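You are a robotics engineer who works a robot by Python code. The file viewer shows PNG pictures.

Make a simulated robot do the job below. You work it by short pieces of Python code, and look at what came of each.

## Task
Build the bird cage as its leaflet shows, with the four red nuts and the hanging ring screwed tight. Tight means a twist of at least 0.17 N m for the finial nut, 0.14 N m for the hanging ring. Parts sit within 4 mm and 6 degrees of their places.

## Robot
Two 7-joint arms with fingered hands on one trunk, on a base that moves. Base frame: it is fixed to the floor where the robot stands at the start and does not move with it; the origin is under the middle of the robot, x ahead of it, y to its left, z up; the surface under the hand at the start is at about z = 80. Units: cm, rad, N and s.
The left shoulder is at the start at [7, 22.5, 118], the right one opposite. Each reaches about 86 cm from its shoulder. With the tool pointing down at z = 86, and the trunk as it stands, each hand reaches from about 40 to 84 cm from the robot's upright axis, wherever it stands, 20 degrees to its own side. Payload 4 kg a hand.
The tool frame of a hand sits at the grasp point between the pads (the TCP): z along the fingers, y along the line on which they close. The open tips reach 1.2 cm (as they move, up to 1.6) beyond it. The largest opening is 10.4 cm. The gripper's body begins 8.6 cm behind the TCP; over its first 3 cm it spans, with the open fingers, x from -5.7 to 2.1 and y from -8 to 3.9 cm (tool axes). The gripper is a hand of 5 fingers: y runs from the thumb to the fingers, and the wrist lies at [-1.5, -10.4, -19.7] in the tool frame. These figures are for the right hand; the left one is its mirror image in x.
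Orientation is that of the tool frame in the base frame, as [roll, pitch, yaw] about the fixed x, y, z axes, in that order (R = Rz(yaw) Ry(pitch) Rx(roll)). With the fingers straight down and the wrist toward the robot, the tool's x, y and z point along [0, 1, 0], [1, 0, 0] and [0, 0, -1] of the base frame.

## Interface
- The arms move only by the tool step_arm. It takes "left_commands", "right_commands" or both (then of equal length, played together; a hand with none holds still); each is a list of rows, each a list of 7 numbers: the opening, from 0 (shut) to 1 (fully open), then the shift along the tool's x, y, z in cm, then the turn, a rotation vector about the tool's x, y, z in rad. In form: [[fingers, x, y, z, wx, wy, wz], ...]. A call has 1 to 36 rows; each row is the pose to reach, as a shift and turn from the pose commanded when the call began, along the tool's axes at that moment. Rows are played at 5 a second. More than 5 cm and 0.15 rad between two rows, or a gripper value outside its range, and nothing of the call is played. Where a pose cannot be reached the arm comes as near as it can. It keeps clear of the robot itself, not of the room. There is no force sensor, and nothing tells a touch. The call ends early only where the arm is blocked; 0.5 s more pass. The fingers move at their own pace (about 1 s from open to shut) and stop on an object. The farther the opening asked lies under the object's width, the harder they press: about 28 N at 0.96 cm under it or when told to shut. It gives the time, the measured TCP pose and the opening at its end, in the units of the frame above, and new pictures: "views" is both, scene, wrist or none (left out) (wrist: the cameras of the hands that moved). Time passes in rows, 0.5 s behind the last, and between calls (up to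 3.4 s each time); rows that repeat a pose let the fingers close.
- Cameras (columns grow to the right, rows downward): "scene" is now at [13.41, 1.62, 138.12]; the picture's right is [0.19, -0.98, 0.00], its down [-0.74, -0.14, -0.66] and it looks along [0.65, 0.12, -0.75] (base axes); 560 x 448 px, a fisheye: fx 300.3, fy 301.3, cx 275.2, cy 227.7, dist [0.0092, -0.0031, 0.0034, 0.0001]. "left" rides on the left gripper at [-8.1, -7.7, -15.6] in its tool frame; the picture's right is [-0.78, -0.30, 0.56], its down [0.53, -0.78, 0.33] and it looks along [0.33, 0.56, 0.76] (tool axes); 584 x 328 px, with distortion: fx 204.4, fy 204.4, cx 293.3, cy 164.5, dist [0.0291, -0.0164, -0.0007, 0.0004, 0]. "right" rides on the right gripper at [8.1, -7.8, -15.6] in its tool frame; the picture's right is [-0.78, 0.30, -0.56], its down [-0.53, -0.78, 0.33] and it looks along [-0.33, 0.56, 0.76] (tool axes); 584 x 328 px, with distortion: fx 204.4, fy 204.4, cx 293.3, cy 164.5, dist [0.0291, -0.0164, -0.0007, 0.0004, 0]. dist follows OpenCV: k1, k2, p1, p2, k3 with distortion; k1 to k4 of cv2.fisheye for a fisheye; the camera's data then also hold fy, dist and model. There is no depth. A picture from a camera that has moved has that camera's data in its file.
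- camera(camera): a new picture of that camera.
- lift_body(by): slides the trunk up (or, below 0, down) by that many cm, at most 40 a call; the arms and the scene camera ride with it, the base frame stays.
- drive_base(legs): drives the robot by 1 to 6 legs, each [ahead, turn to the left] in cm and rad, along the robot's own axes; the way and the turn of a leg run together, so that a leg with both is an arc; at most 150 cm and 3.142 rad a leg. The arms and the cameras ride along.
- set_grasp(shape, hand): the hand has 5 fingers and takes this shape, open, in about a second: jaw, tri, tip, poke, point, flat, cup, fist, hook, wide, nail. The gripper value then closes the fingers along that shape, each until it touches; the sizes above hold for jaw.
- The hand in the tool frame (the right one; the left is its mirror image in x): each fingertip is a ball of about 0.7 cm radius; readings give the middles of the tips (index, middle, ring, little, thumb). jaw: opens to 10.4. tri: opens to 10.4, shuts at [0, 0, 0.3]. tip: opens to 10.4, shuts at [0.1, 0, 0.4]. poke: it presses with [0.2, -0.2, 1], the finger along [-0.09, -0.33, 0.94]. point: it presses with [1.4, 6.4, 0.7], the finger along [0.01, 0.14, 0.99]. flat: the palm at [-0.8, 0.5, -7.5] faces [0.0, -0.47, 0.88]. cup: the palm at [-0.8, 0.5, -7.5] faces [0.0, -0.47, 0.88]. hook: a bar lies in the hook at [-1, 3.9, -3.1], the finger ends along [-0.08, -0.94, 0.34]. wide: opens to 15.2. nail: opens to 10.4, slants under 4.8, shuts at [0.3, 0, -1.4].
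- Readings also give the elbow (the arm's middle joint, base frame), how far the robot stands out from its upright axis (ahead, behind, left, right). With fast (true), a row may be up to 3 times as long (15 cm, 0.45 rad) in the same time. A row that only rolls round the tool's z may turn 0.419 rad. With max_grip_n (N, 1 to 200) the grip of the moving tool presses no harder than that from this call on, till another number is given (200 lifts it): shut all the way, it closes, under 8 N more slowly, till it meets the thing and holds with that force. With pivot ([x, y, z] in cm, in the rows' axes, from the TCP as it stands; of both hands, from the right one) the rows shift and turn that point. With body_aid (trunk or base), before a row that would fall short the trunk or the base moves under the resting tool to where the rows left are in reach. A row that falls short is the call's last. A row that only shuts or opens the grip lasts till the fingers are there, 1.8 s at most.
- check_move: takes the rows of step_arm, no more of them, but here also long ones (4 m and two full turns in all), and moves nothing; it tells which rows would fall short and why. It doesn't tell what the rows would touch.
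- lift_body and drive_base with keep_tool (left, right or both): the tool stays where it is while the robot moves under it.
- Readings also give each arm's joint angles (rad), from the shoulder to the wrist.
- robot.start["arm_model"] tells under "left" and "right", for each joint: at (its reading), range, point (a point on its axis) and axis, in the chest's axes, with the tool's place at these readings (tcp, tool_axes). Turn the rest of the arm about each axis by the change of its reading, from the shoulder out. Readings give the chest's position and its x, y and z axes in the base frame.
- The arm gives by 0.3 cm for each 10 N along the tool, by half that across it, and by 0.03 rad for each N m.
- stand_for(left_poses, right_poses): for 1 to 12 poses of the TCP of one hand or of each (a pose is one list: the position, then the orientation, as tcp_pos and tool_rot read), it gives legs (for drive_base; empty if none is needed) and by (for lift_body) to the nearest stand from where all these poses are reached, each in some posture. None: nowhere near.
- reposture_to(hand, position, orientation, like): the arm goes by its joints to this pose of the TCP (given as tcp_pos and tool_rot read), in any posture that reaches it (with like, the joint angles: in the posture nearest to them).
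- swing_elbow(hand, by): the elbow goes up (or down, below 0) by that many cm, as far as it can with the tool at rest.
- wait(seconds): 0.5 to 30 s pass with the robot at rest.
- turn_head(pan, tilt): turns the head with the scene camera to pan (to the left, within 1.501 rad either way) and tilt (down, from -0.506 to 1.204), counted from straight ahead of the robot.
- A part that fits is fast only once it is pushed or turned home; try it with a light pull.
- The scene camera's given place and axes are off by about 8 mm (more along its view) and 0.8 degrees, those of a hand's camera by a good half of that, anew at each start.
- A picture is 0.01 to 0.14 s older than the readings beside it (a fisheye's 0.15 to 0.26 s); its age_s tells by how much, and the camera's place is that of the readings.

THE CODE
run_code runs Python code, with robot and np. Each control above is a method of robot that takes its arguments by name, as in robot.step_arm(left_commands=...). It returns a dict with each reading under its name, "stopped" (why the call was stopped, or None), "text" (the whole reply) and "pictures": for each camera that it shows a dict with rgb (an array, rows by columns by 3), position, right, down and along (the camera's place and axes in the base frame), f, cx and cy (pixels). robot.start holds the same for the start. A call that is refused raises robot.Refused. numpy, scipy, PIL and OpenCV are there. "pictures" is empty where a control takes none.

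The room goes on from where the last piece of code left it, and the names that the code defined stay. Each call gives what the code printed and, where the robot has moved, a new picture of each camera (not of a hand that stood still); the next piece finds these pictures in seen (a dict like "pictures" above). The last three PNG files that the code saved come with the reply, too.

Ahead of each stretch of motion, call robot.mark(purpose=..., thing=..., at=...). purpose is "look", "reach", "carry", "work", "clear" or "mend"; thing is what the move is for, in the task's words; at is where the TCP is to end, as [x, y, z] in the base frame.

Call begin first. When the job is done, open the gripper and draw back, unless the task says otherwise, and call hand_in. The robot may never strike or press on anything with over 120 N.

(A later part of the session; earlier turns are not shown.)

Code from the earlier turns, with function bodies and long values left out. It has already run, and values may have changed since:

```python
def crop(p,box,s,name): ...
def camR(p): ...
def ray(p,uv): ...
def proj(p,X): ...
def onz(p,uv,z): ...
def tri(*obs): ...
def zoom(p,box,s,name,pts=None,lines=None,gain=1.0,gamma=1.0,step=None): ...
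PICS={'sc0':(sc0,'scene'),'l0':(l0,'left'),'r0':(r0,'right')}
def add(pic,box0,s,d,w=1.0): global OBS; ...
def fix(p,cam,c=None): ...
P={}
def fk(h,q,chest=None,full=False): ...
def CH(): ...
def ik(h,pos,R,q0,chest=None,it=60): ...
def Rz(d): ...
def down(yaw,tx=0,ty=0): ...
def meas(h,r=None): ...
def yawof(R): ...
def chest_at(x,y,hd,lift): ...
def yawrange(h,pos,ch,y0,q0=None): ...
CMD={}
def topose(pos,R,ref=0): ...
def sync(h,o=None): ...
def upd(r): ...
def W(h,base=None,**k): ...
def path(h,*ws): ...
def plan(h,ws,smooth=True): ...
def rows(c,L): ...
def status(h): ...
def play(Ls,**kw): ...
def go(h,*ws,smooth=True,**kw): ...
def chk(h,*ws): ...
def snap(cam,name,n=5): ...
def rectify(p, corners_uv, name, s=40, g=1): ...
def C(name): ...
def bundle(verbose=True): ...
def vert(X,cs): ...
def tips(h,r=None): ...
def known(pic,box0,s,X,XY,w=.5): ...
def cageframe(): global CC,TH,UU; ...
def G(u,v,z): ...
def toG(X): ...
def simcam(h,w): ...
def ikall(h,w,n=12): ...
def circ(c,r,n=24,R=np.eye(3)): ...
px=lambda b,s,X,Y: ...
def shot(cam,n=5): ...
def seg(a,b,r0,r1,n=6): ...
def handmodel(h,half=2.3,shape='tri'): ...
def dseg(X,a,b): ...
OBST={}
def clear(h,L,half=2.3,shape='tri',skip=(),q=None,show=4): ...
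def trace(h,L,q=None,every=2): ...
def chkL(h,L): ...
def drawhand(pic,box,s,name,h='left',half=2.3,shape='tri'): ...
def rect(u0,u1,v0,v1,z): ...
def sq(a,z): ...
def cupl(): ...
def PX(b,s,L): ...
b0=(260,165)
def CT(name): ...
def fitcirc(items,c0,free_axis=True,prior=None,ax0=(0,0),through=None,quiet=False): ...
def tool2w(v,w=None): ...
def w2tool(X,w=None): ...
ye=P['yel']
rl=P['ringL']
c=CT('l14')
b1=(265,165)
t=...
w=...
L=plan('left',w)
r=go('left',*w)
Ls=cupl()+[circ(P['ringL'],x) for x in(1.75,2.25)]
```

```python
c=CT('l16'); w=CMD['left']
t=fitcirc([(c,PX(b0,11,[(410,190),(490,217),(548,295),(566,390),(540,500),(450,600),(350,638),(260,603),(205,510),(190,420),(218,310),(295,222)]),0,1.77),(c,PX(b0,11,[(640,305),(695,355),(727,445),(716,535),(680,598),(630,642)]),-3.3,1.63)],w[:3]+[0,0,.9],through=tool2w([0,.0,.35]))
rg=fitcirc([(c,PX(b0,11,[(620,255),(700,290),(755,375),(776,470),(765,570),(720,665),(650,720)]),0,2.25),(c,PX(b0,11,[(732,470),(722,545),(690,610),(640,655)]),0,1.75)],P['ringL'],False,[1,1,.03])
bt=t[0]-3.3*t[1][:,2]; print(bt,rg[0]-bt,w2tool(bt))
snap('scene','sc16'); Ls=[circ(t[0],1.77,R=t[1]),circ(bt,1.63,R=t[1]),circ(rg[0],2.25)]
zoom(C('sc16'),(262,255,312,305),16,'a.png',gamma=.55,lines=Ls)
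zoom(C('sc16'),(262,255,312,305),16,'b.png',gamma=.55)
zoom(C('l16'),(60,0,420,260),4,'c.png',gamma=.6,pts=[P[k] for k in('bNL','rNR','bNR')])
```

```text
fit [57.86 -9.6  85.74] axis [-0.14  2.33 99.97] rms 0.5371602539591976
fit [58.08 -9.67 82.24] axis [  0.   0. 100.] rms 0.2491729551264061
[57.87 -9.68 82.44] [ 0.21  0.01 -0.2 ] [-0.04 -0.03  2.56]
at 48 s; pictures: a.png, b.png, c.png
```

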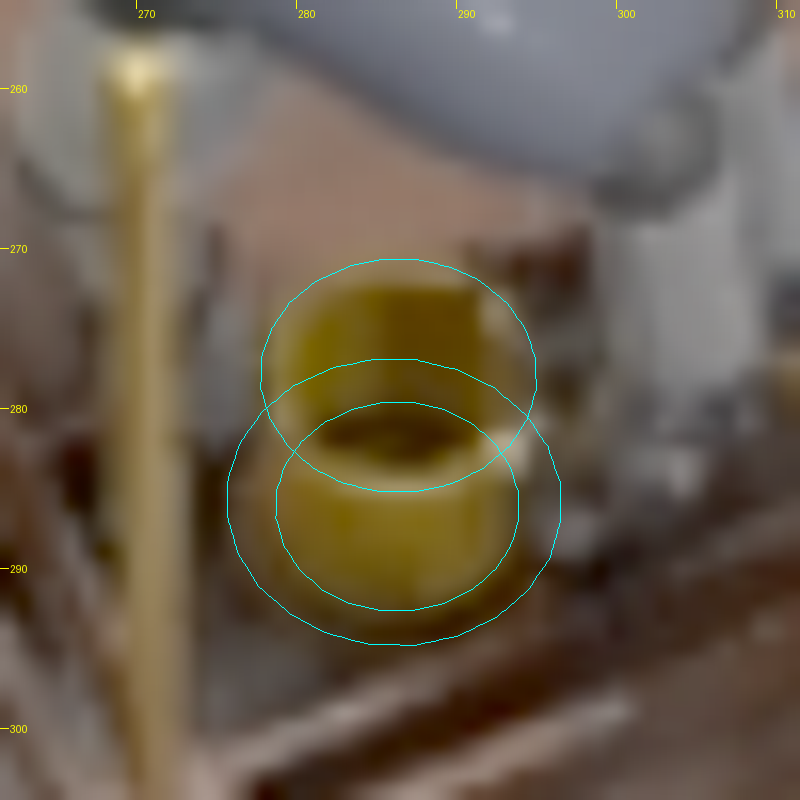

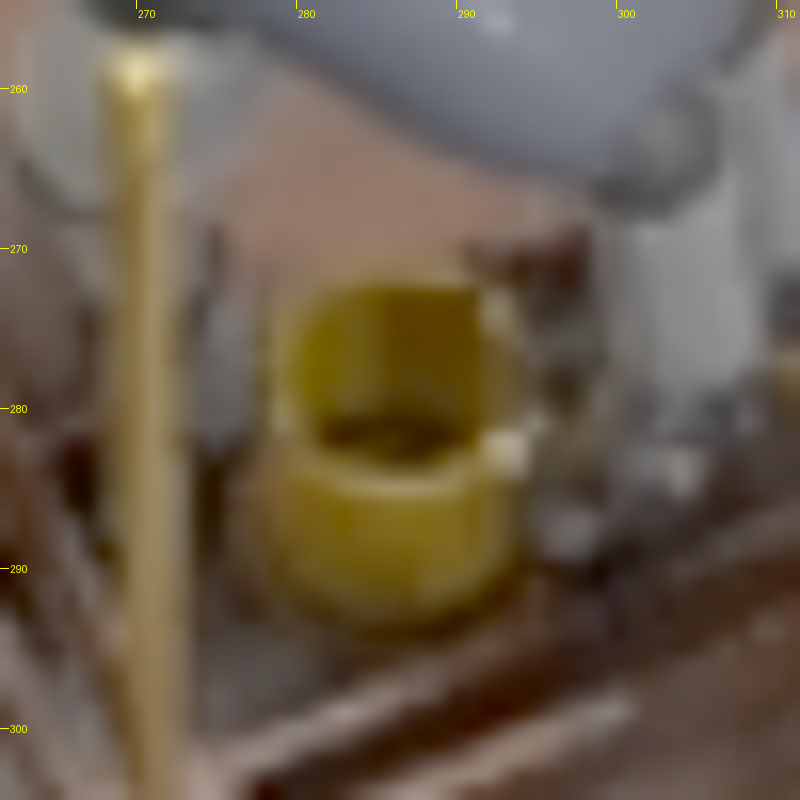

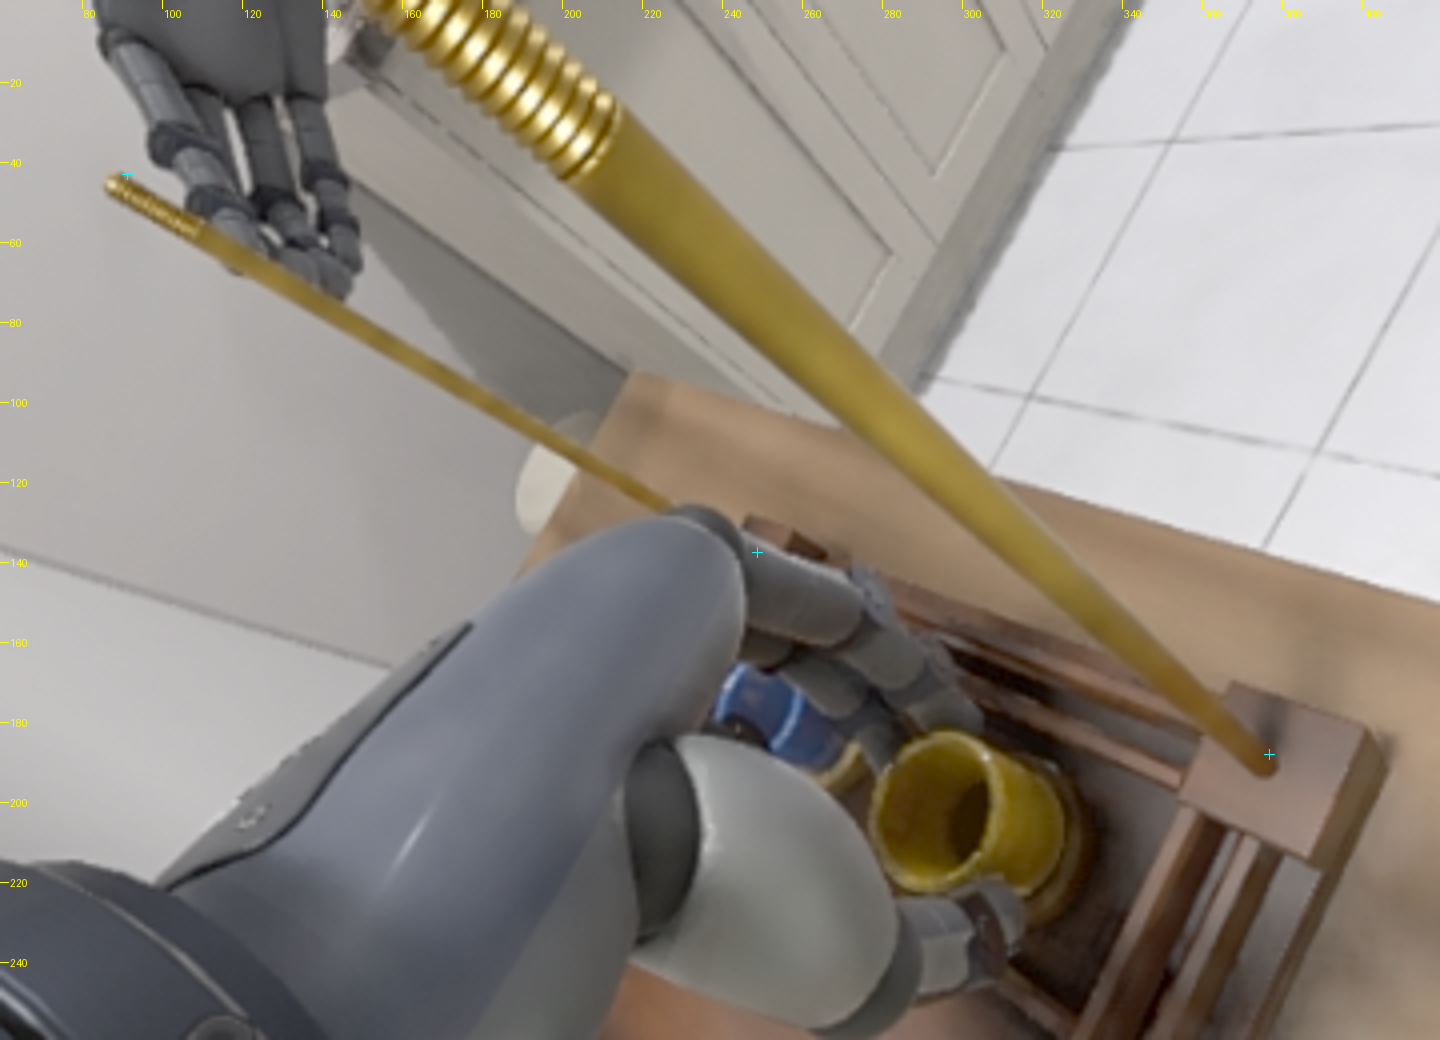

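```python
add('l16',(60,0),4,dict(bNL=(1264,765),rNR=(112,182)))
r=go('left',dict(d=(.19,0,0),v=.2),dict(z=84.1,v=.35),smooth=False)
snap('left','l17')
zoom(CT('l17'),(260,165,350,245),11,'a.png',gamma=.55,lines=[circ(tool2w([0,-.05,-.85]),1.77)])
```

```text
left t 49.4 cmd [  58.09   -9.72   84.1  -107.      0.      0.      0.29] | err [ 0.08 -0.01  0.05] rot [-0.02 -0.17  0.21] open 2.89 q [ 1.27  0.72 -1.62  1.76  1.68 -0.82 -0.66] elb [55.05, 29.4, 110.52]
at 49 s; pictures: scene, left, a.png
```

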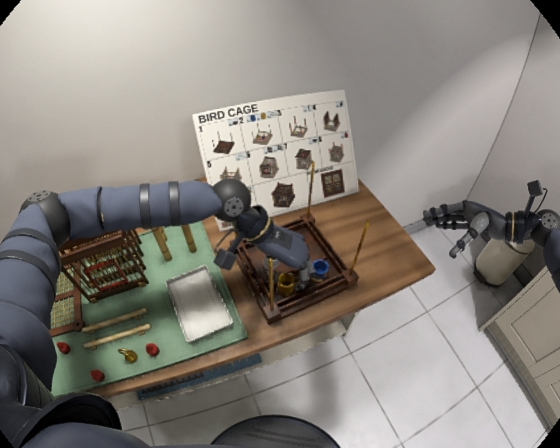

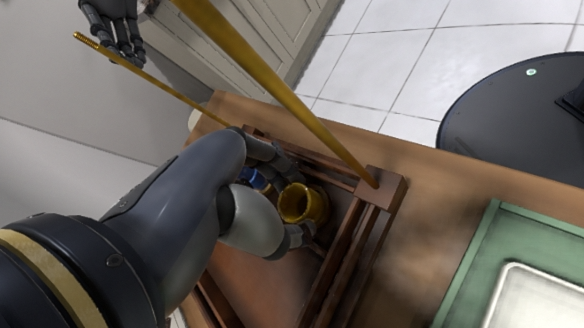

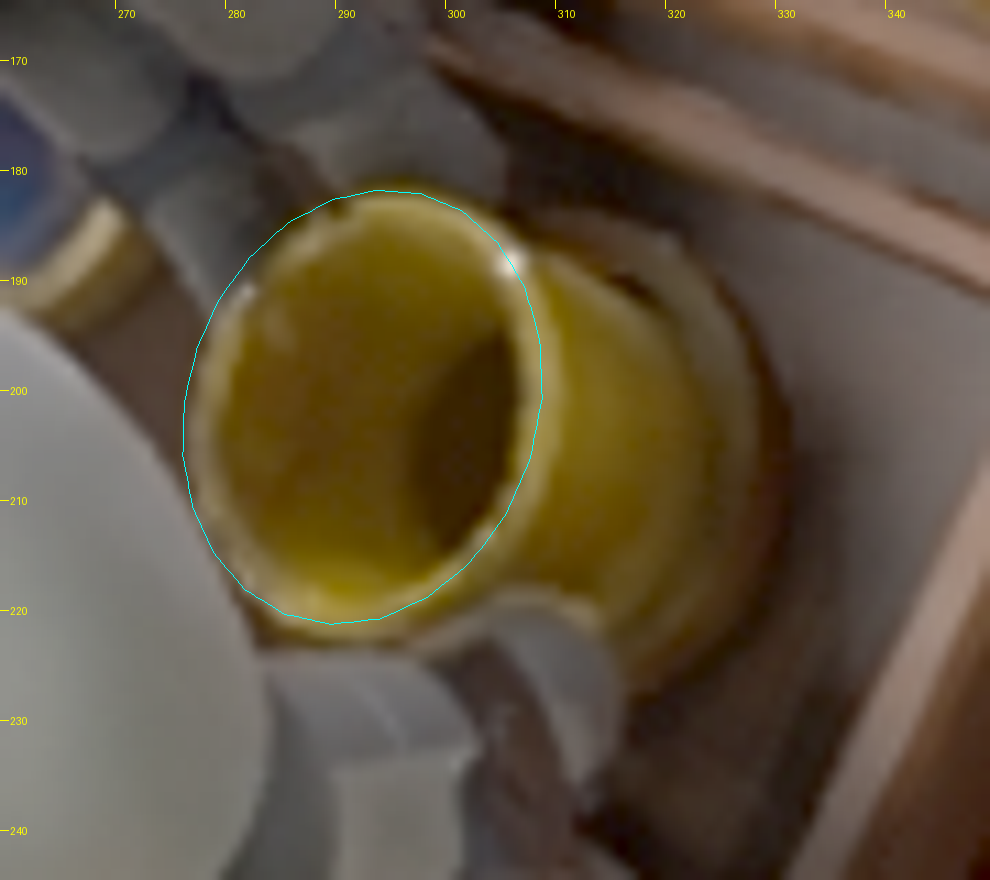

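```python
bundle(['tr']); cageframe()
for k in('FL','FR','NL','NR'): OBST['rod'+k]=(P['b'+k],P['r'+k],.35)
OBST['cupL']=(G(-5.45,3.97,82),G(-5.45,3.97,83.8),1.75);OBST['cupR']=(G(-5.45,-3.97,82),G(-5.45,-3.97,83.8),1.75)
T4=np.array([P['tr'+k] for k in('FL','FR','NR','NL')]); print(T4, np.linalg.norm(T4-np.roll(T4,1,0),axis=1))
gp=(T4[1]+T4[2])/2; d=T4[1]-T4[2]+T4[0]-T4[3]; ty0=np.degrees(np.arctan2(d[1],d[0])); print(gp,ty0)
sv=CMD['left'].copy()
for ty in(0,-5,-8,-11):
  for tx in(0,-6):
    CMD['left']=sv
    L=plan('left',[dict(z=104),dict(p=(58,5,104),yaw=ty0-90,ty=ty,tx=tx),dict(p=(gp[0],gp[1],82.4))]); q=clear('left',L,half=1.5,skip=['cup'],show=2)
    CMD['left']=L[-1]
    clear('left',plan('left',[dict(z=104),dict(p=G(-1.9,0,104),yaw=TH-180),dict(z=83.1)]),half=1,q=q,show=5); print(ty,tx,down(0,tx,ty)@[1.5,-10.4,-19.7])
CMD['left']=sv
```

```text
scene [-0.35  0.29  0.77] [ 0.52 -0.4  -0.26] sd [0.11 0.12 0.09]
left [-0.22  0.01 -0.02] [ 0.04 -0.05  0.07] sd [0.06 0.07 0.07]
right [ 0.15 -0.09  1.06] [ 0.11  0.17 -0.5 ] sd [0.08 0.09 0.09]
rms 0.33090435719628686 [('l0', 'w3R', array([-0.32, -0.92])), ('l0', array([ 56.59,  34.69, 108.93]), array([0.83, 2.21])), ('l0', array([ 56.79,  36.39, 109.31]), array([0.04, 1.58])), ('r0', 'trNR', array([-0.5 , -0.97])), ('r0', 'bFL', array([-0.26,  0.9 ])), ('sc0', 'bNR', array([-0.51,  0.94])), ('sc1', 'trNR', array([0.27, 0.99]))]
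trFL [61.5  17.16 82.61] [0.08 0.06 0.1 ]
trFR [65.26  7.89 82.59] [0.08 0.06 0.11]
trNL [46.92 11.19 82.56] [0.07 0.05 0.1 ]
trNR [50.68  2.01 82.48] [0.07 0.06 0.1 ]
cage [ 64.51 -11.7   83.34] 19.474814850815225 19.00469447197809 18.983400523640192
[[61.5  17.16 82.61]
 [65.26  7.89 82.59]
 [50.68  2.01 82.48]
 [46.92 11.19 82.56]] [15.76 10.   15.73  9.92]
[57.97  4.95 82.54] 22.13131254046056
ik err 0.0 margin 0.23 q [ 0.99  1.22 -1.49  2.14  1.06 -0.66  0.14] elbow [ 45.07  43.02 111.26] [('rodNL', 4.1, 0, (-9.0, -8.0, -17.0)), ('rodFL', 4.8, 0, (2.0, -9.0, -18.0))]
ik err 0.0 margin 0.22 q [ 1.22  0.29 -1.43  1.05  1.9  -1.56 -1.79] elbow [ 56.47  15.57 107.61] [('rodFL', 0.4, 25, (-9.0, -8.0, -17.0)), ('cupL', 1.2, 26, (-1.0, 2.0, -2.0)), ('cupR', 1.2, 26, (1.0, 2.0, -2.0)), ('rodFR', 4.3, 26, (2.0, -10.0, -20.0)), ('rodNR', 5.4, 22, (5.0, 3.0, -4.0))]
0 0 [-10.4   1.5  19.7]
ik err 0.0 margin 0.2 q [ 0.93  1.27 -1.47  2.14  1.03 -0.5   0.12] elbow [ 43.66  44.11 111.47] [('rodNL', 4.1, 0, (-9.0, -8.0, -17.0)), ('rodFL', 4.8, 0, (2.0, -9.0, -18.0))]
ik err 0.0 margin 0.18 q [ 1.2   0.25 -1.38  0.93  1.95 -1.64 -1.86] elbow [ 56.12  14.56 106.84] [('rodFL', -1.1, 26, (-9.0, -8.0, -17.0)), ('cupL', 1.2, 26, (-1.0, 2.0, -1.0)), ('cupR', 1.2, 26, (1.0, 2.0, -1.0)), ('rodFR', 4.1, 26, (2.0, -10.0, -20.0)), ('rodNR', 5.8, 26, (5.0, 3.0, -4.0))]
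0 -6 [-12.4   1.5  18.5]
ik err 0.0 margin 0.28 q [ 0.99  1.21 -1.47  2.08  1.25 -0.64  0.02] elbow [ 45.12  42.97 111.25] [('rodNL', 4.1, 0, (-9.0, -8.0, -17.0)), ('rodFL', 4.8, 0, (2.0, -9.0, -18.0))]
ik err 0.0 margin 0.16 q [ 1.25  0.22 -1.48  0.95  1.92 -1.62 -1.77] elbow [ 56.47  13.4  108.22] [('cupR', 0.9, 26, (5.0, 3.0, -4.0)), ('rodFL', 1.1, 26, (-9.0, -8.0, -17.0)), ('cupL', 1.3, 26, (-1.0, 2.0, -1.0)), ('rodFR', 2.7, 26, (2.0, -10.0, -20.0)), ('rodNR', 5.1, 22, (5.0, 3.0, -6.0))]
-5 0 [-10.4    3.21  19.49]
ik err 0.0 margin 0.25 q [ 0.93  1.26 -1.46  2.09  1.26 -0.49 -0.04] elbow [ 43.77  44.03 111.47] [('rodNL', 4.1, 0, (-9.0, -8.0, -17.0)), ('w1', 4.6, 18, (2.0, -10.0, -20.0))]
ik err 0.0 margin 0.12 q [ 1.22  0.19 -1.43  0.83  1.96 -1.69 -1.84] elbow [ 56.06  12.36 107.46] [('rodFL', -0.1, 25, (-9.0, -8.0, -17.0)), ('cupR', 1.2, 26, (1.0, 2.0, -2.0)), ('cupL', 1.3, 26, (-1.0, 2.0, -1.0)), ('rodFR', 2.5, 26, (2.0, -10.0, -20.0)), ('w1', 4.9, 0, (2.0, -9.0, -18.0))]
-5 -6 [-12.4    3.11  18.3 ]
ik err 0.0 margin 0.32 q [ 0.99  1.21 -1.46  2.05  1.37 -0.64 -0.06] elbow [ 45.17  42.91 111.15] [('rodNL', 4.1, 0, (-9.0, -8.0, -17.0)), ('w1', 4.7, 18, (2.0, -10.0, -20.0))]
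ik err 0.0 margin 0.13 q [ 1.26  0.18 -1.5   0.89  1.93 -1.66 -1.77] elbow [ 56.35  12.01 108.52] [('cupR', 0.7, 26, (5.0, 3.0, -4.0)), ('cupL', 1.3, 26, (-1.0, 2.0, -1.0)), ('rodFL', 1.7, 26, (-9.0, -8.0, -17.0)), ('rodFR', 1.7, 26, (2.0, -10.0, -20.0)), ('rodNR', 4.9, 26, (5.0, 2.0, -8.0))]
-8 0 [-10.4    4.23  19.3 ]
ik err 0.0 margin 0.28 q [ 0.93  1.26 -1.44  2.06  1.4  -0.5  -0.14] elbow [ 43.83  43.96 111.37] [('w1', 3.6, 18, (2.0, -10.0, -20.0)), ('rodNL', 4.1, 0, (-9.0, -8.0, -17.0))]
ik err 0.0 margin 0.09 q [ 1.24  0.15 -1.45  0.75  1.97 -1.73 -1.84] elbow [ 55.89  10.92 107.77] [('rodFL', 0.7, 26, (-9.0, -8.0, -17.0)), ('cupR', 1.0, 26, (1.0, 2.0, -2.0)), ('cupL', 1.4, 26, (-1.0, 2.0, -1.0)), ('rodFR', 1.5, 26, (2.0, -10.0, -20.0)), ('w1', 4.1, 0, (2.0, -10.0, -20.0))]
-8 -6 [-12.4    4.06  18.12]
ik err 0.0 margin 0.35 q [ 0.98  1.21 -1.44  2.01  1.48 -0.65 -0.14] elbow [ 45.22  42.82 110.98] [('w1', 3.8, 18, (2.0, -10.0, -20.0)), ('rodNL', 4.1, 0, (-9.0, -8.0, -17.0))]
ik err 0.0 margin 0.09 q [ 1.27  0.14 -1.52  0.81  1.94 -1.7  -1.77] elbow [ 56.13  10.53 108.76] [('cupR', 0.6, 26, (5.0, 3.0, -4.0)), ('rodFR', 0.7, 26, (2.0, -10.0, -20.0)), ('cupL', 1.3, 26, (-1.0, 2.0, -1.0)), ('rodFL', 2.5, 26, (-9.0, -8.0, -17.0)), ('w1', 4.3, 0, (2.0, -10.0, -20.0))]
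-11 0 [-10.4    5.23  19.05]
ik err 0.0 margin 0.31 q [ 0.92  1.25 -1.42  2.03  1.53 -0.51 -0.23] elbow [ 43.9   43.86 111.18] [('w1', 2.7, 18, (2.0, -10.0, -20.0)), ('rodNL', 4.1, 0, (-9.0, -8.0, -17.0))]
ik err 0.0 margin 0.05 q [ 1.25  0.1  -1.47  0.67  1.97 -1.77 -1.84] elbow [ 55.6    9.33 108.04] [('rodFR', 0.6, 26, (2.0, -10.0, -20.0)), ('cupR', 0.9, 26, (1.0, 2.0, -2.0)), ('cupL', 1.4, 26, (-1.0, 2.0, -1.0)), ('rodFL', 1.5, 26, (-9.0, -8.0, -17.0)), ('w1', 3.2, 0, (2.0, -10.0, -20.0))]
-11 -6 [-12.4    5.    17.88]
at 49 s; pictures: none, as the robot has not moved
```

```python
w7=PICS['r7'][0]['cmd']['left']; c=C('r7')
def onplane(c,uv,p0,n): d=ray(c,uv); return c['position']+d*((np.array(p0)-c['position'])@n)/(d@n)
R7=down(*w7[3:6])
for nm,XY,xs in[('pip ring',(378,527),(2.7,4.2)),('dip',(275,596),(2.6,)),('tip',(128,562),(2.5,)),('idx pip',(465,472),(-1,)),('idx dip',(548,565),(-.9,)),('idx mcp',(190,372),(-1.2,)),('th ip',(335,756),(0,)),('th mp',(140,690),(0,))]:
    for x in xs: print(nm,w2tool(onplane(c,px((0,0),4.5,*XY),tool2w([x,0,0],w7),R7[:,0]),w7))
```

```text
pip ring [ 2.7   2.61 -3.63]
pip ring [ 4.2   2.85 -3.45]
dip [ 2.6  -0.14 -4.24]
tip [ 2.5  -0.92 -6.62]
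idx pip [-1.    4.26 -3.55]
idx dip [-0.9   3.34 -1.  ]
idx mcp [-1.2   2.87 -8.1 ]
th ip [ 0.   -3.12 -1.72]
th mp [-0.   -3.37 -5.16]
at 49 s; pictures: none, as the robot has not moved
```

```python
robot.mark(purpose='clear',thing='yellow cup',at=[58.1,-9.7,87])
r=go('left',dict(o=.38),dict(o=.4,d=(0,0,.3)),dict(z=86.5,v=1.2),smooth=False)
robot.mark(purpose='reach',thing='tray',at=[gp[0],gp[1],82.4])
w=[dict(z=102,o=.3,v=4.5),dict(p=(60,-3,104),yaw=-90,o=.2,v=4),dict(p=(gp[0]+1.5,gp[1]+.5,100),yaw=ty0-90,tx=4,ty=-5,o=.16),dict(p=(gp[0],gp[1],85),v=4)]
L=plan('left',w); clear('left',L,half=1.6,skip=['cup']); chkL('left',L)
```

```text
left t 51.2 cmd [  58.09   -9.72   86.5  -107.      0.      0.      0.4 ] | err [ 0.   -0.01  0.02] rot [-0.02 -0.17  0.21] open 3.98 q [ 1.31  0.73 -1.6   1.8   1.7  -0.86 -0.63] elb [55.11, 29.72, 111.48]
ik err 0.0 margin 0.35 q [ 1.08  1.2  -1.46  2.11  1.3  -0.79  0.05] elbow [ 45.98  42.52 112.13] [('rodNL', 4.2, 0, (-0.0, -3.0, -11.0)), ('rodFL', 5.3, 12, (5.0, 3.0, -4.0)), ('tubeNR', 7.0, 15, (3.0, -3.0, -11.0)), ('w1', 7.6, 16, (2.0, -9.0, -18.0))]
every row is in reach
at 51 s; pictures: scene, left
```

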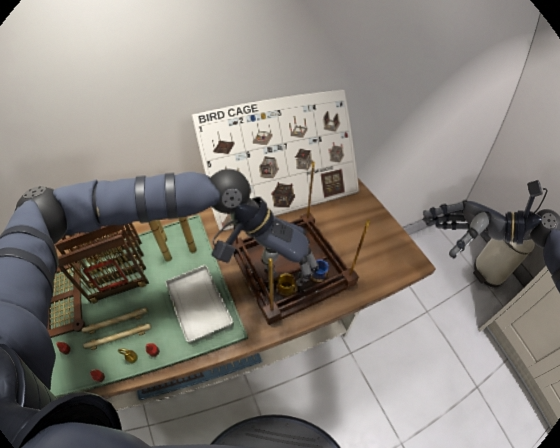

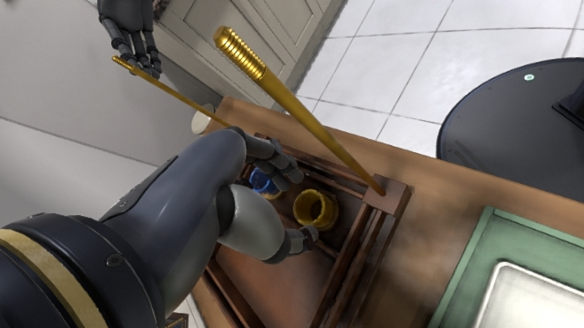

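```python
snap('left','l18')
r=go('left',*w); print(r['left_fingertips'])
snap('left','l19');snap('right','r19');snap('scene','sc19')
T4c=np.r_[T4,T4[:1]]
zoom(CT('l19'),(200,60,480,328),4.5,'a.png',gamma=.8,lines=[T4c,T4c-[0,0,1.6]])
zoom(C('r19'),(100,160,200,275),10,'b.png',gamma=.8,lines=[T4c],pts=tips('left'))
zoom(C('l18'),(70,0,420,260),4,'c.png',gamma=.6,pts=[P[k] for k in('bNL','rNR','bNR','rNL')])
```

```text
left t 55.1 cmd [ 57.97   4.95  85.   -67.87   4.    -5.     0.16] | err [-0.02  0.17  0.16] rot [-0.16 -0.08  0.06] open 1.71 q [ 1.34  1.21 -1.75  2.12  1.33 -0.7   0.08] elb [46.67, 42.47, 114.72]
[[-0.96, 1.51, 0.44], [0.93, 1.48, 0.43], [2.46, -0.7, -5.55], [3.62, -0.76, -6.19], [-0.01, -1.55, 0.34]]
at 55 s; pictures: scene, left, a.png, b.png, c.png
```

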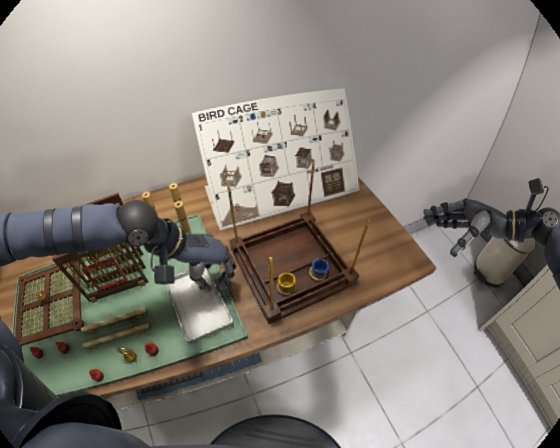

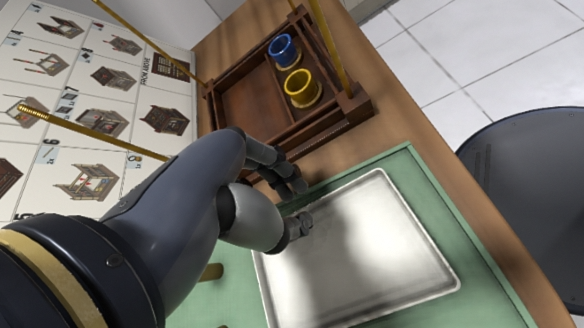

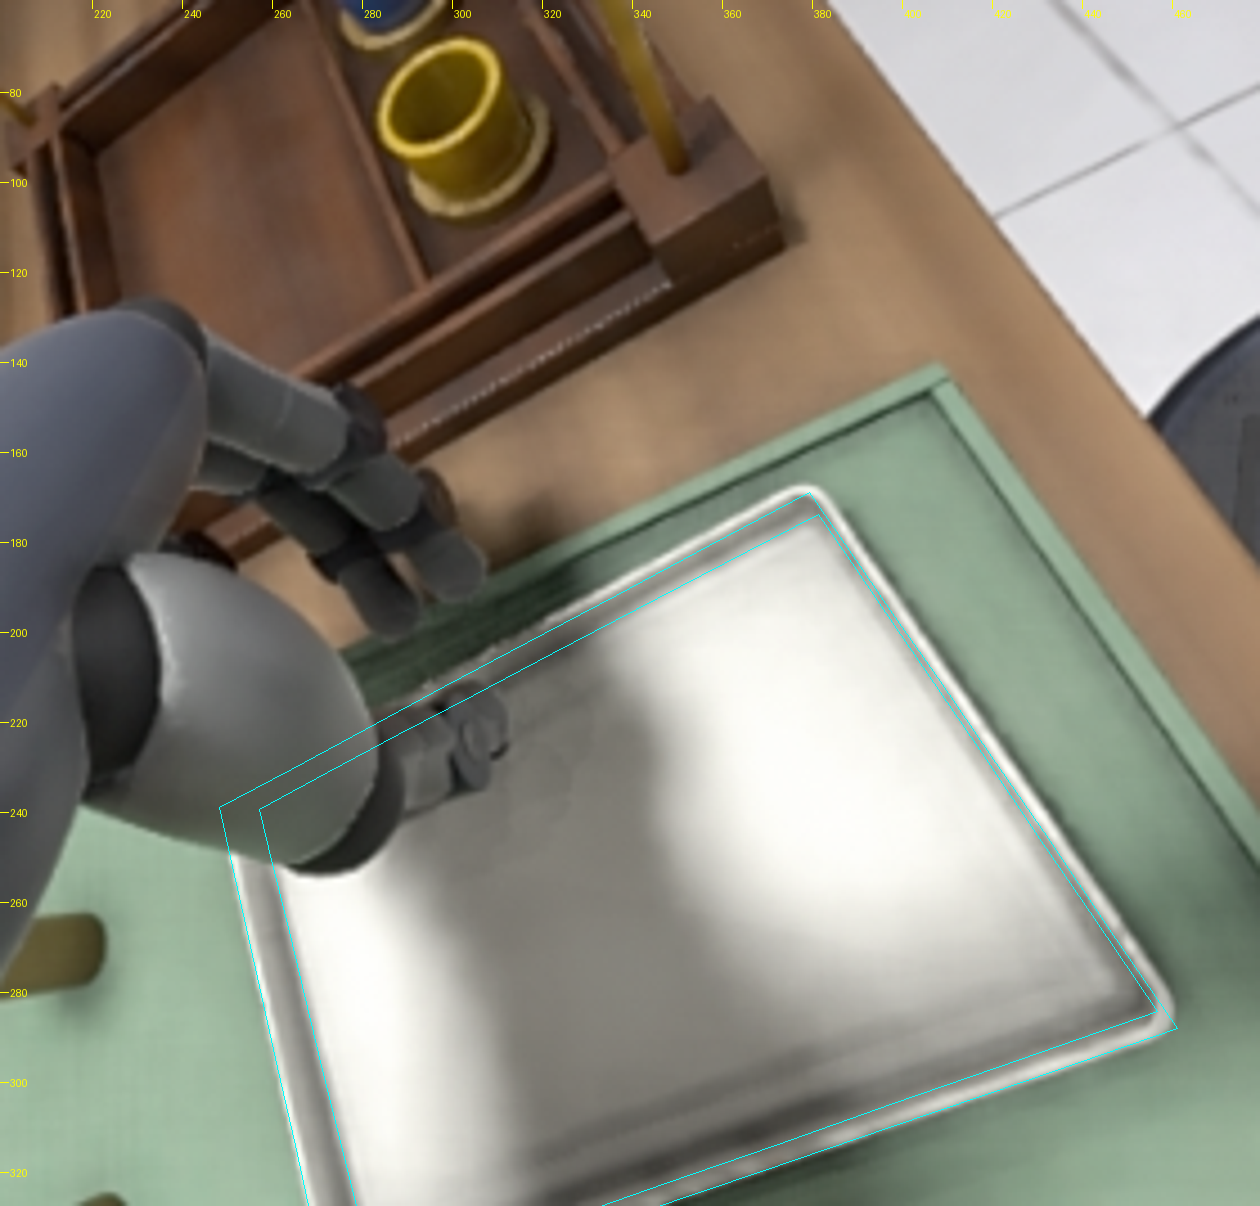

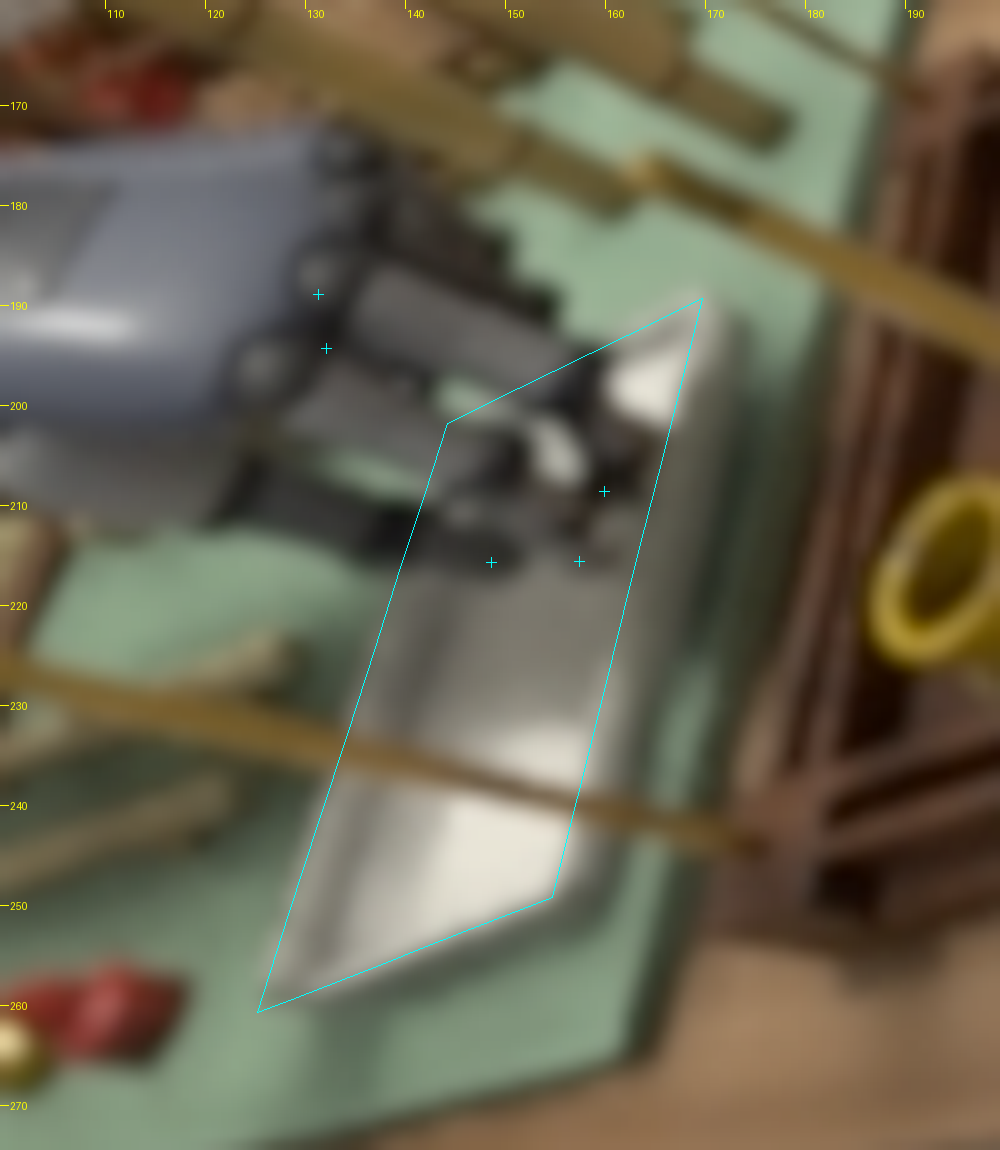

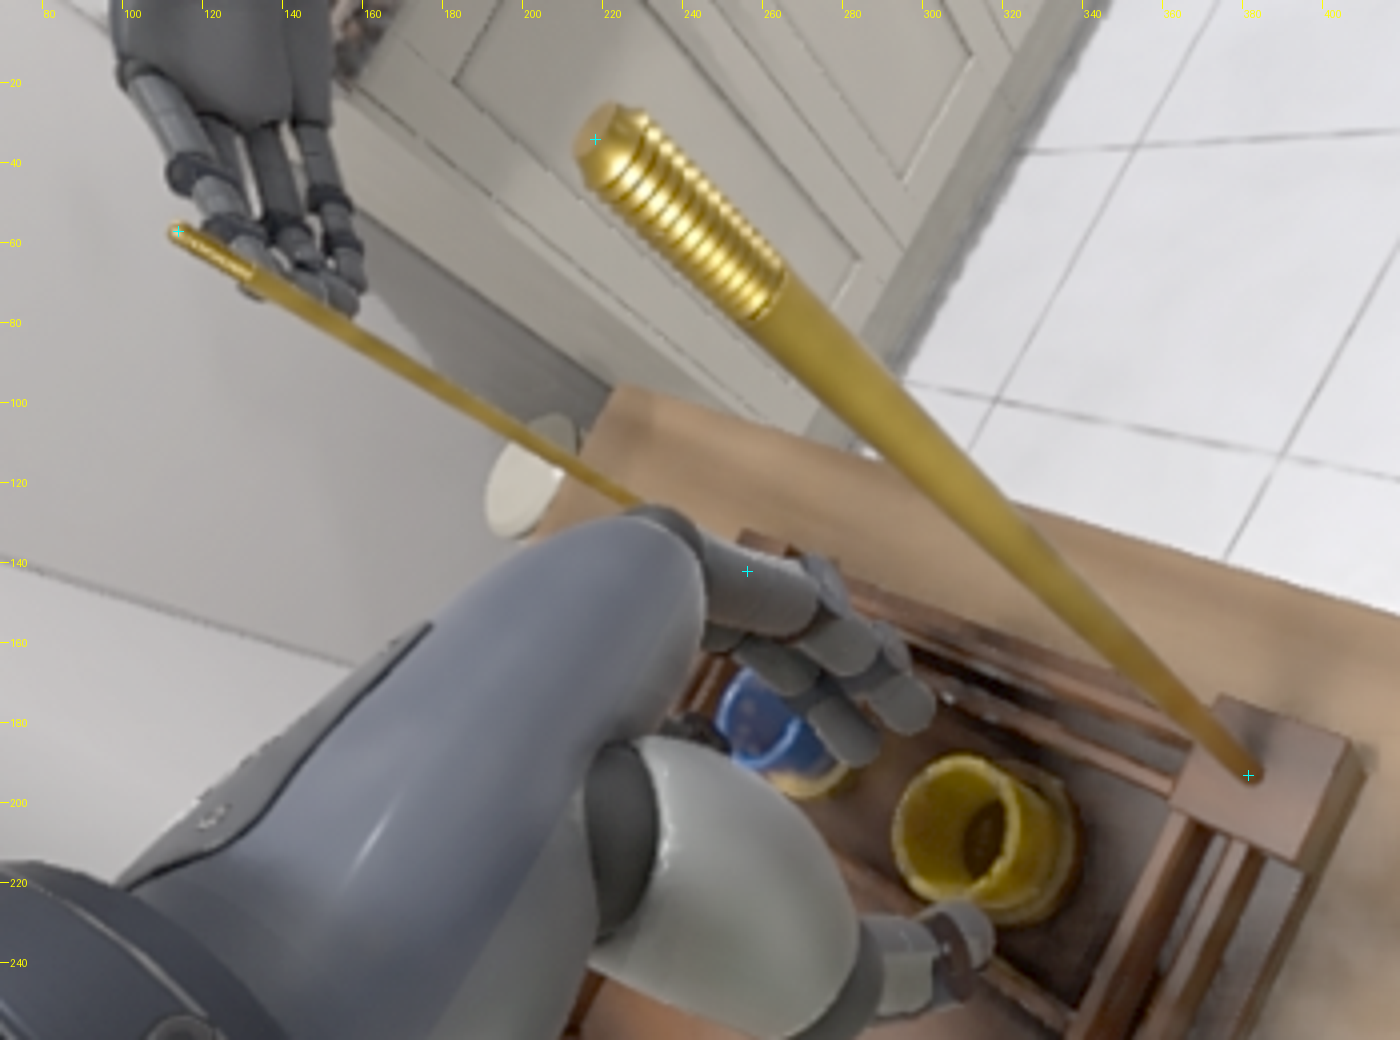

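```python
add('l18',(70,0),4,dict(rNL=(595,132),rNR=(177,230),bNL=(1251,773)))
add('l19',(200,60),4.5,dict(bNL=(677,164),matNR=(940,365)))
bundle(['mat','bN','rN']); cageframe()
c=CT('l19'); b2_=(200,60)
Rt=Rz(ty0); f=lambda X,Y,z:(onz(c,px(b2_,4.5,X,Y),z)-gp)@Rt
for nm,X,Y,z in[('rim out',560,609,82.55),('rim out',770,497,82.55),('rim near',870,540,82.55),('rim near',1150,955,82.55),('rim left',1100,1060,82.55),('rim left',700,1193,82.55),('rim far',232,870,82.55),('rim far',305,1190,82.55),('border in top',600,553,81.4),('border in top',900,402,81.4),('border out',600,524,81.4),('floor',700,585,81.05)]: print(nm,f(X,Y,z))
zoom(c,(290,150,400,230),11,'a.png',gamma=.8)
```

```text
scene [-0.36  0.29  0.79] [ 0.53 -0.4  -0.26] sd [0.11 0.12 0.09]
left [-0.21  0.03  0.01] [ 0.03 -0.09  0.09] sd [0.05 0.06 0.07]
right [ 0.13 -0.09  1.07] [ 0.11  0.18 -0.49] sd [0.08 0.08 0.08]
rms 0.3274809797138168 [('l0', 'w3R', array([-0.32, -0.92])), ('l0', 'n3', array([-0.9 ,  0.83])), ('l0', array([ 56.59,  34.69, 108.93]), array([0.8, 2.2])), ('l0', array([ 56.79,  36.39, 109.31]), array([0.01, 1.58])), ('r0', 'trNR', array([-0.48, -1.01])), ('sc0', 'bNR', array([-0.51,  0.91])), ('sc1', 'trNR', array([0.26, 1.02]))]
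bNL [52.36 -5.92 83.36] [0.05 0.04 0.08]
bNR [ 58.73 -23.77  83.38] [0.07 0.06 0.09]
matFR [82.73 10.7  81.64] [0.25 0.1  0.29]
matNR [47.89 -0.56 81.09] [0.06 0.05 0.11]
rNL [ 52.34  -5.91 100.59] [0.05 0.05 0.07]
rNR [ 58.71 -23.76 100.53] [0.06 0.05 0.07]
cage [ 64.5  -11.69  83.37] 19.4825783659162 19.000291407439875 18.97117219924123
rim out [-2.1  -0.3   0.01]
rim out [-7.13 -0.25  0.01]
rim near [-8.25  1.47  0.01]
rim near [-8.13  9.    0.01]
rim left [-6.69  9.99  0.01]
rim left [0.05 9.97 0.01]
rim far [7.94 1.48 0.01]
rim far [7.92 7.9  0.01]
border in top [-3.28 -1.43 -1.14]
border in top [-10.42  -1.13  -1.14]
border out [-3.6  -2.07 -1.14]
floor [-4.9   0.24 -1.49]
at 55 s; pictures: a.png
```

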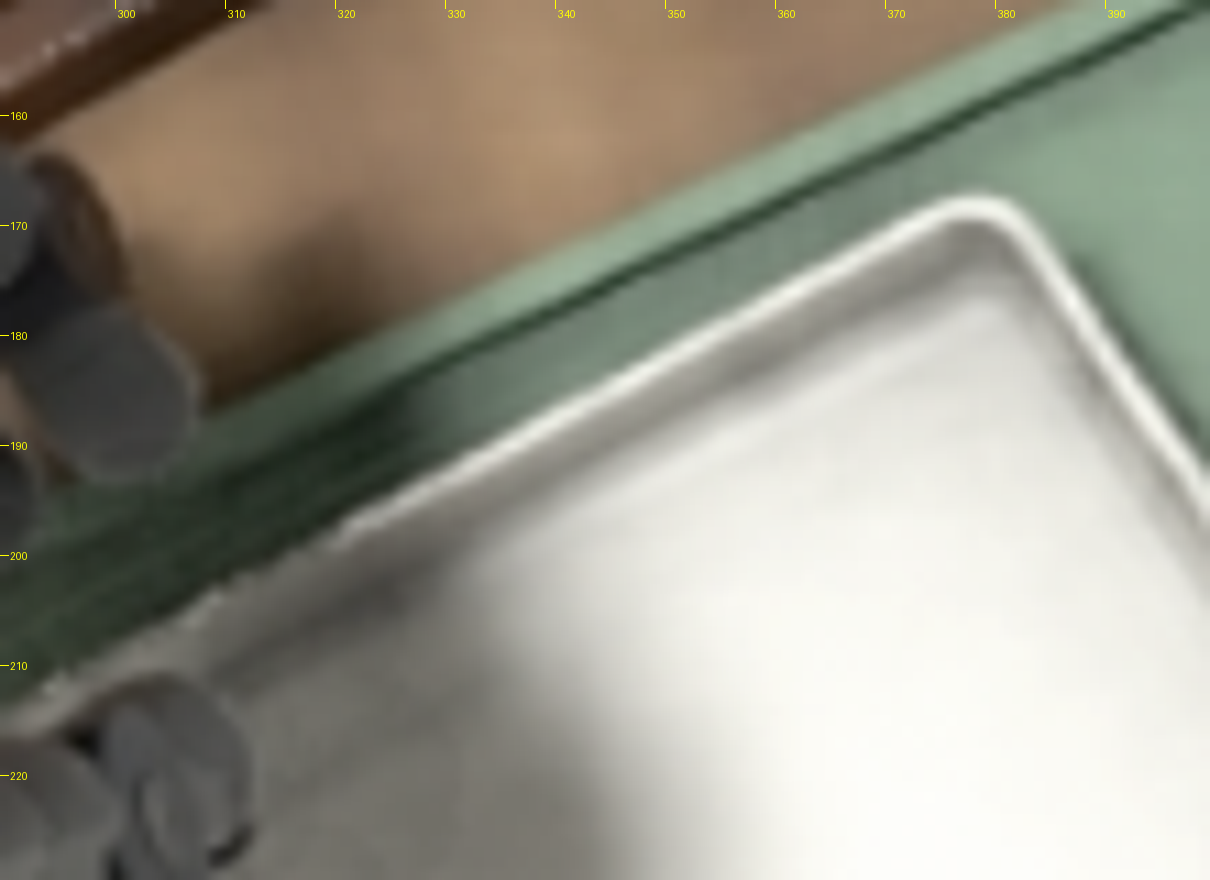

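```python
g=gp+Rt@[-.12,-.12,0]
r=go('left',dict(p=(g[0],g[1],82.35),v=1.3))
r=go('left',dict(o=0),max_grip_n=14); print(r['left_fingertips'])
snap('left','l20')
robot.mark(purpose='carry',thing='tray',at=list(G(-1.9,0,83.2)))
r=go('left',dict(z=85.5,v=1.2)); print(r['left_fingertips'])
snap('left','l21');snap('right','r21')
def trayrim(ctr,R,a=8.05,b=5.12): return np.array([[a,b,0],[a,-b,0],[-a,-b,0],[-a,b,0],[a,b,0]])@R.T+ctr
tc=gp+Rt@[-.12,4.85,0]; tc[2]=82.55
zoom(CT('l20'),(220,130,480,328),4.5,'a.png',gamma=.8,lines=[trayrim(tc,Rt)])
zoom(CT('l21'),(220,130,480,328),4.5,'b.png',gamma=.8,lines=[trayrim(tc+[0,0,3.15],Rt)])
zoom(C('r21'),(100,160,200,275),10,'c.png',gamma=.8,lines=[trayrim(tc+[0,0,3.15],Rt)])
```

```text
left t 56.5 cmd [ 57.9    4.79  82.35 -67.87   4.    -5.     0.16] | err [-0.18  0.1   0.21] rot [-0.14 -0.14  0.12] open 1.71 q [ 1.28  1.18 -1.76  2.08  1.27 -0.65  0.1 ] elb [47.0, 41.88, 113.47]
left t 57.8 cmd [ 57.9    4.79  82.35 -67.87   4.    -5.     0.  ] | err [-0.18  0.11  0.17] rot [-0.2  -0.16  0.01] open 0.0 q [ 1.28  1.18 -1.76  2.08  1.27 -0.65  0.1 ] elb [47.0, 41.88, 113.47]
[[-0.86, 0.7, 0.4], [0.95, 0.61, 0.33], [2.41, -0.64, -5.76], [3.62, -0.81, -6.41], [-0.01, -0.62, 0.25]]
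left t 59.3 cmd [ 57.9    4.79  85.5  -67.87   4.    -5.     0.  ] | err [-0.07  0.02 -0.06] rot [-0.24 -0.05  0.01] open 0.0 q [ 1.33  1.21 -1.72  2.13  1.33 -0.72  0.09] elb [46.72, 42.6, 114.55]
[[-0.89, 0.56, 0.4], [1.04, 0.7, 0.32], [2.47, -0.51, -6.51], [3.7, -0.63, -7.04], [-0.01, -0.62, 0.25]]
at 59 s; pictures: scene, left, a.png, b.png, c.png
```

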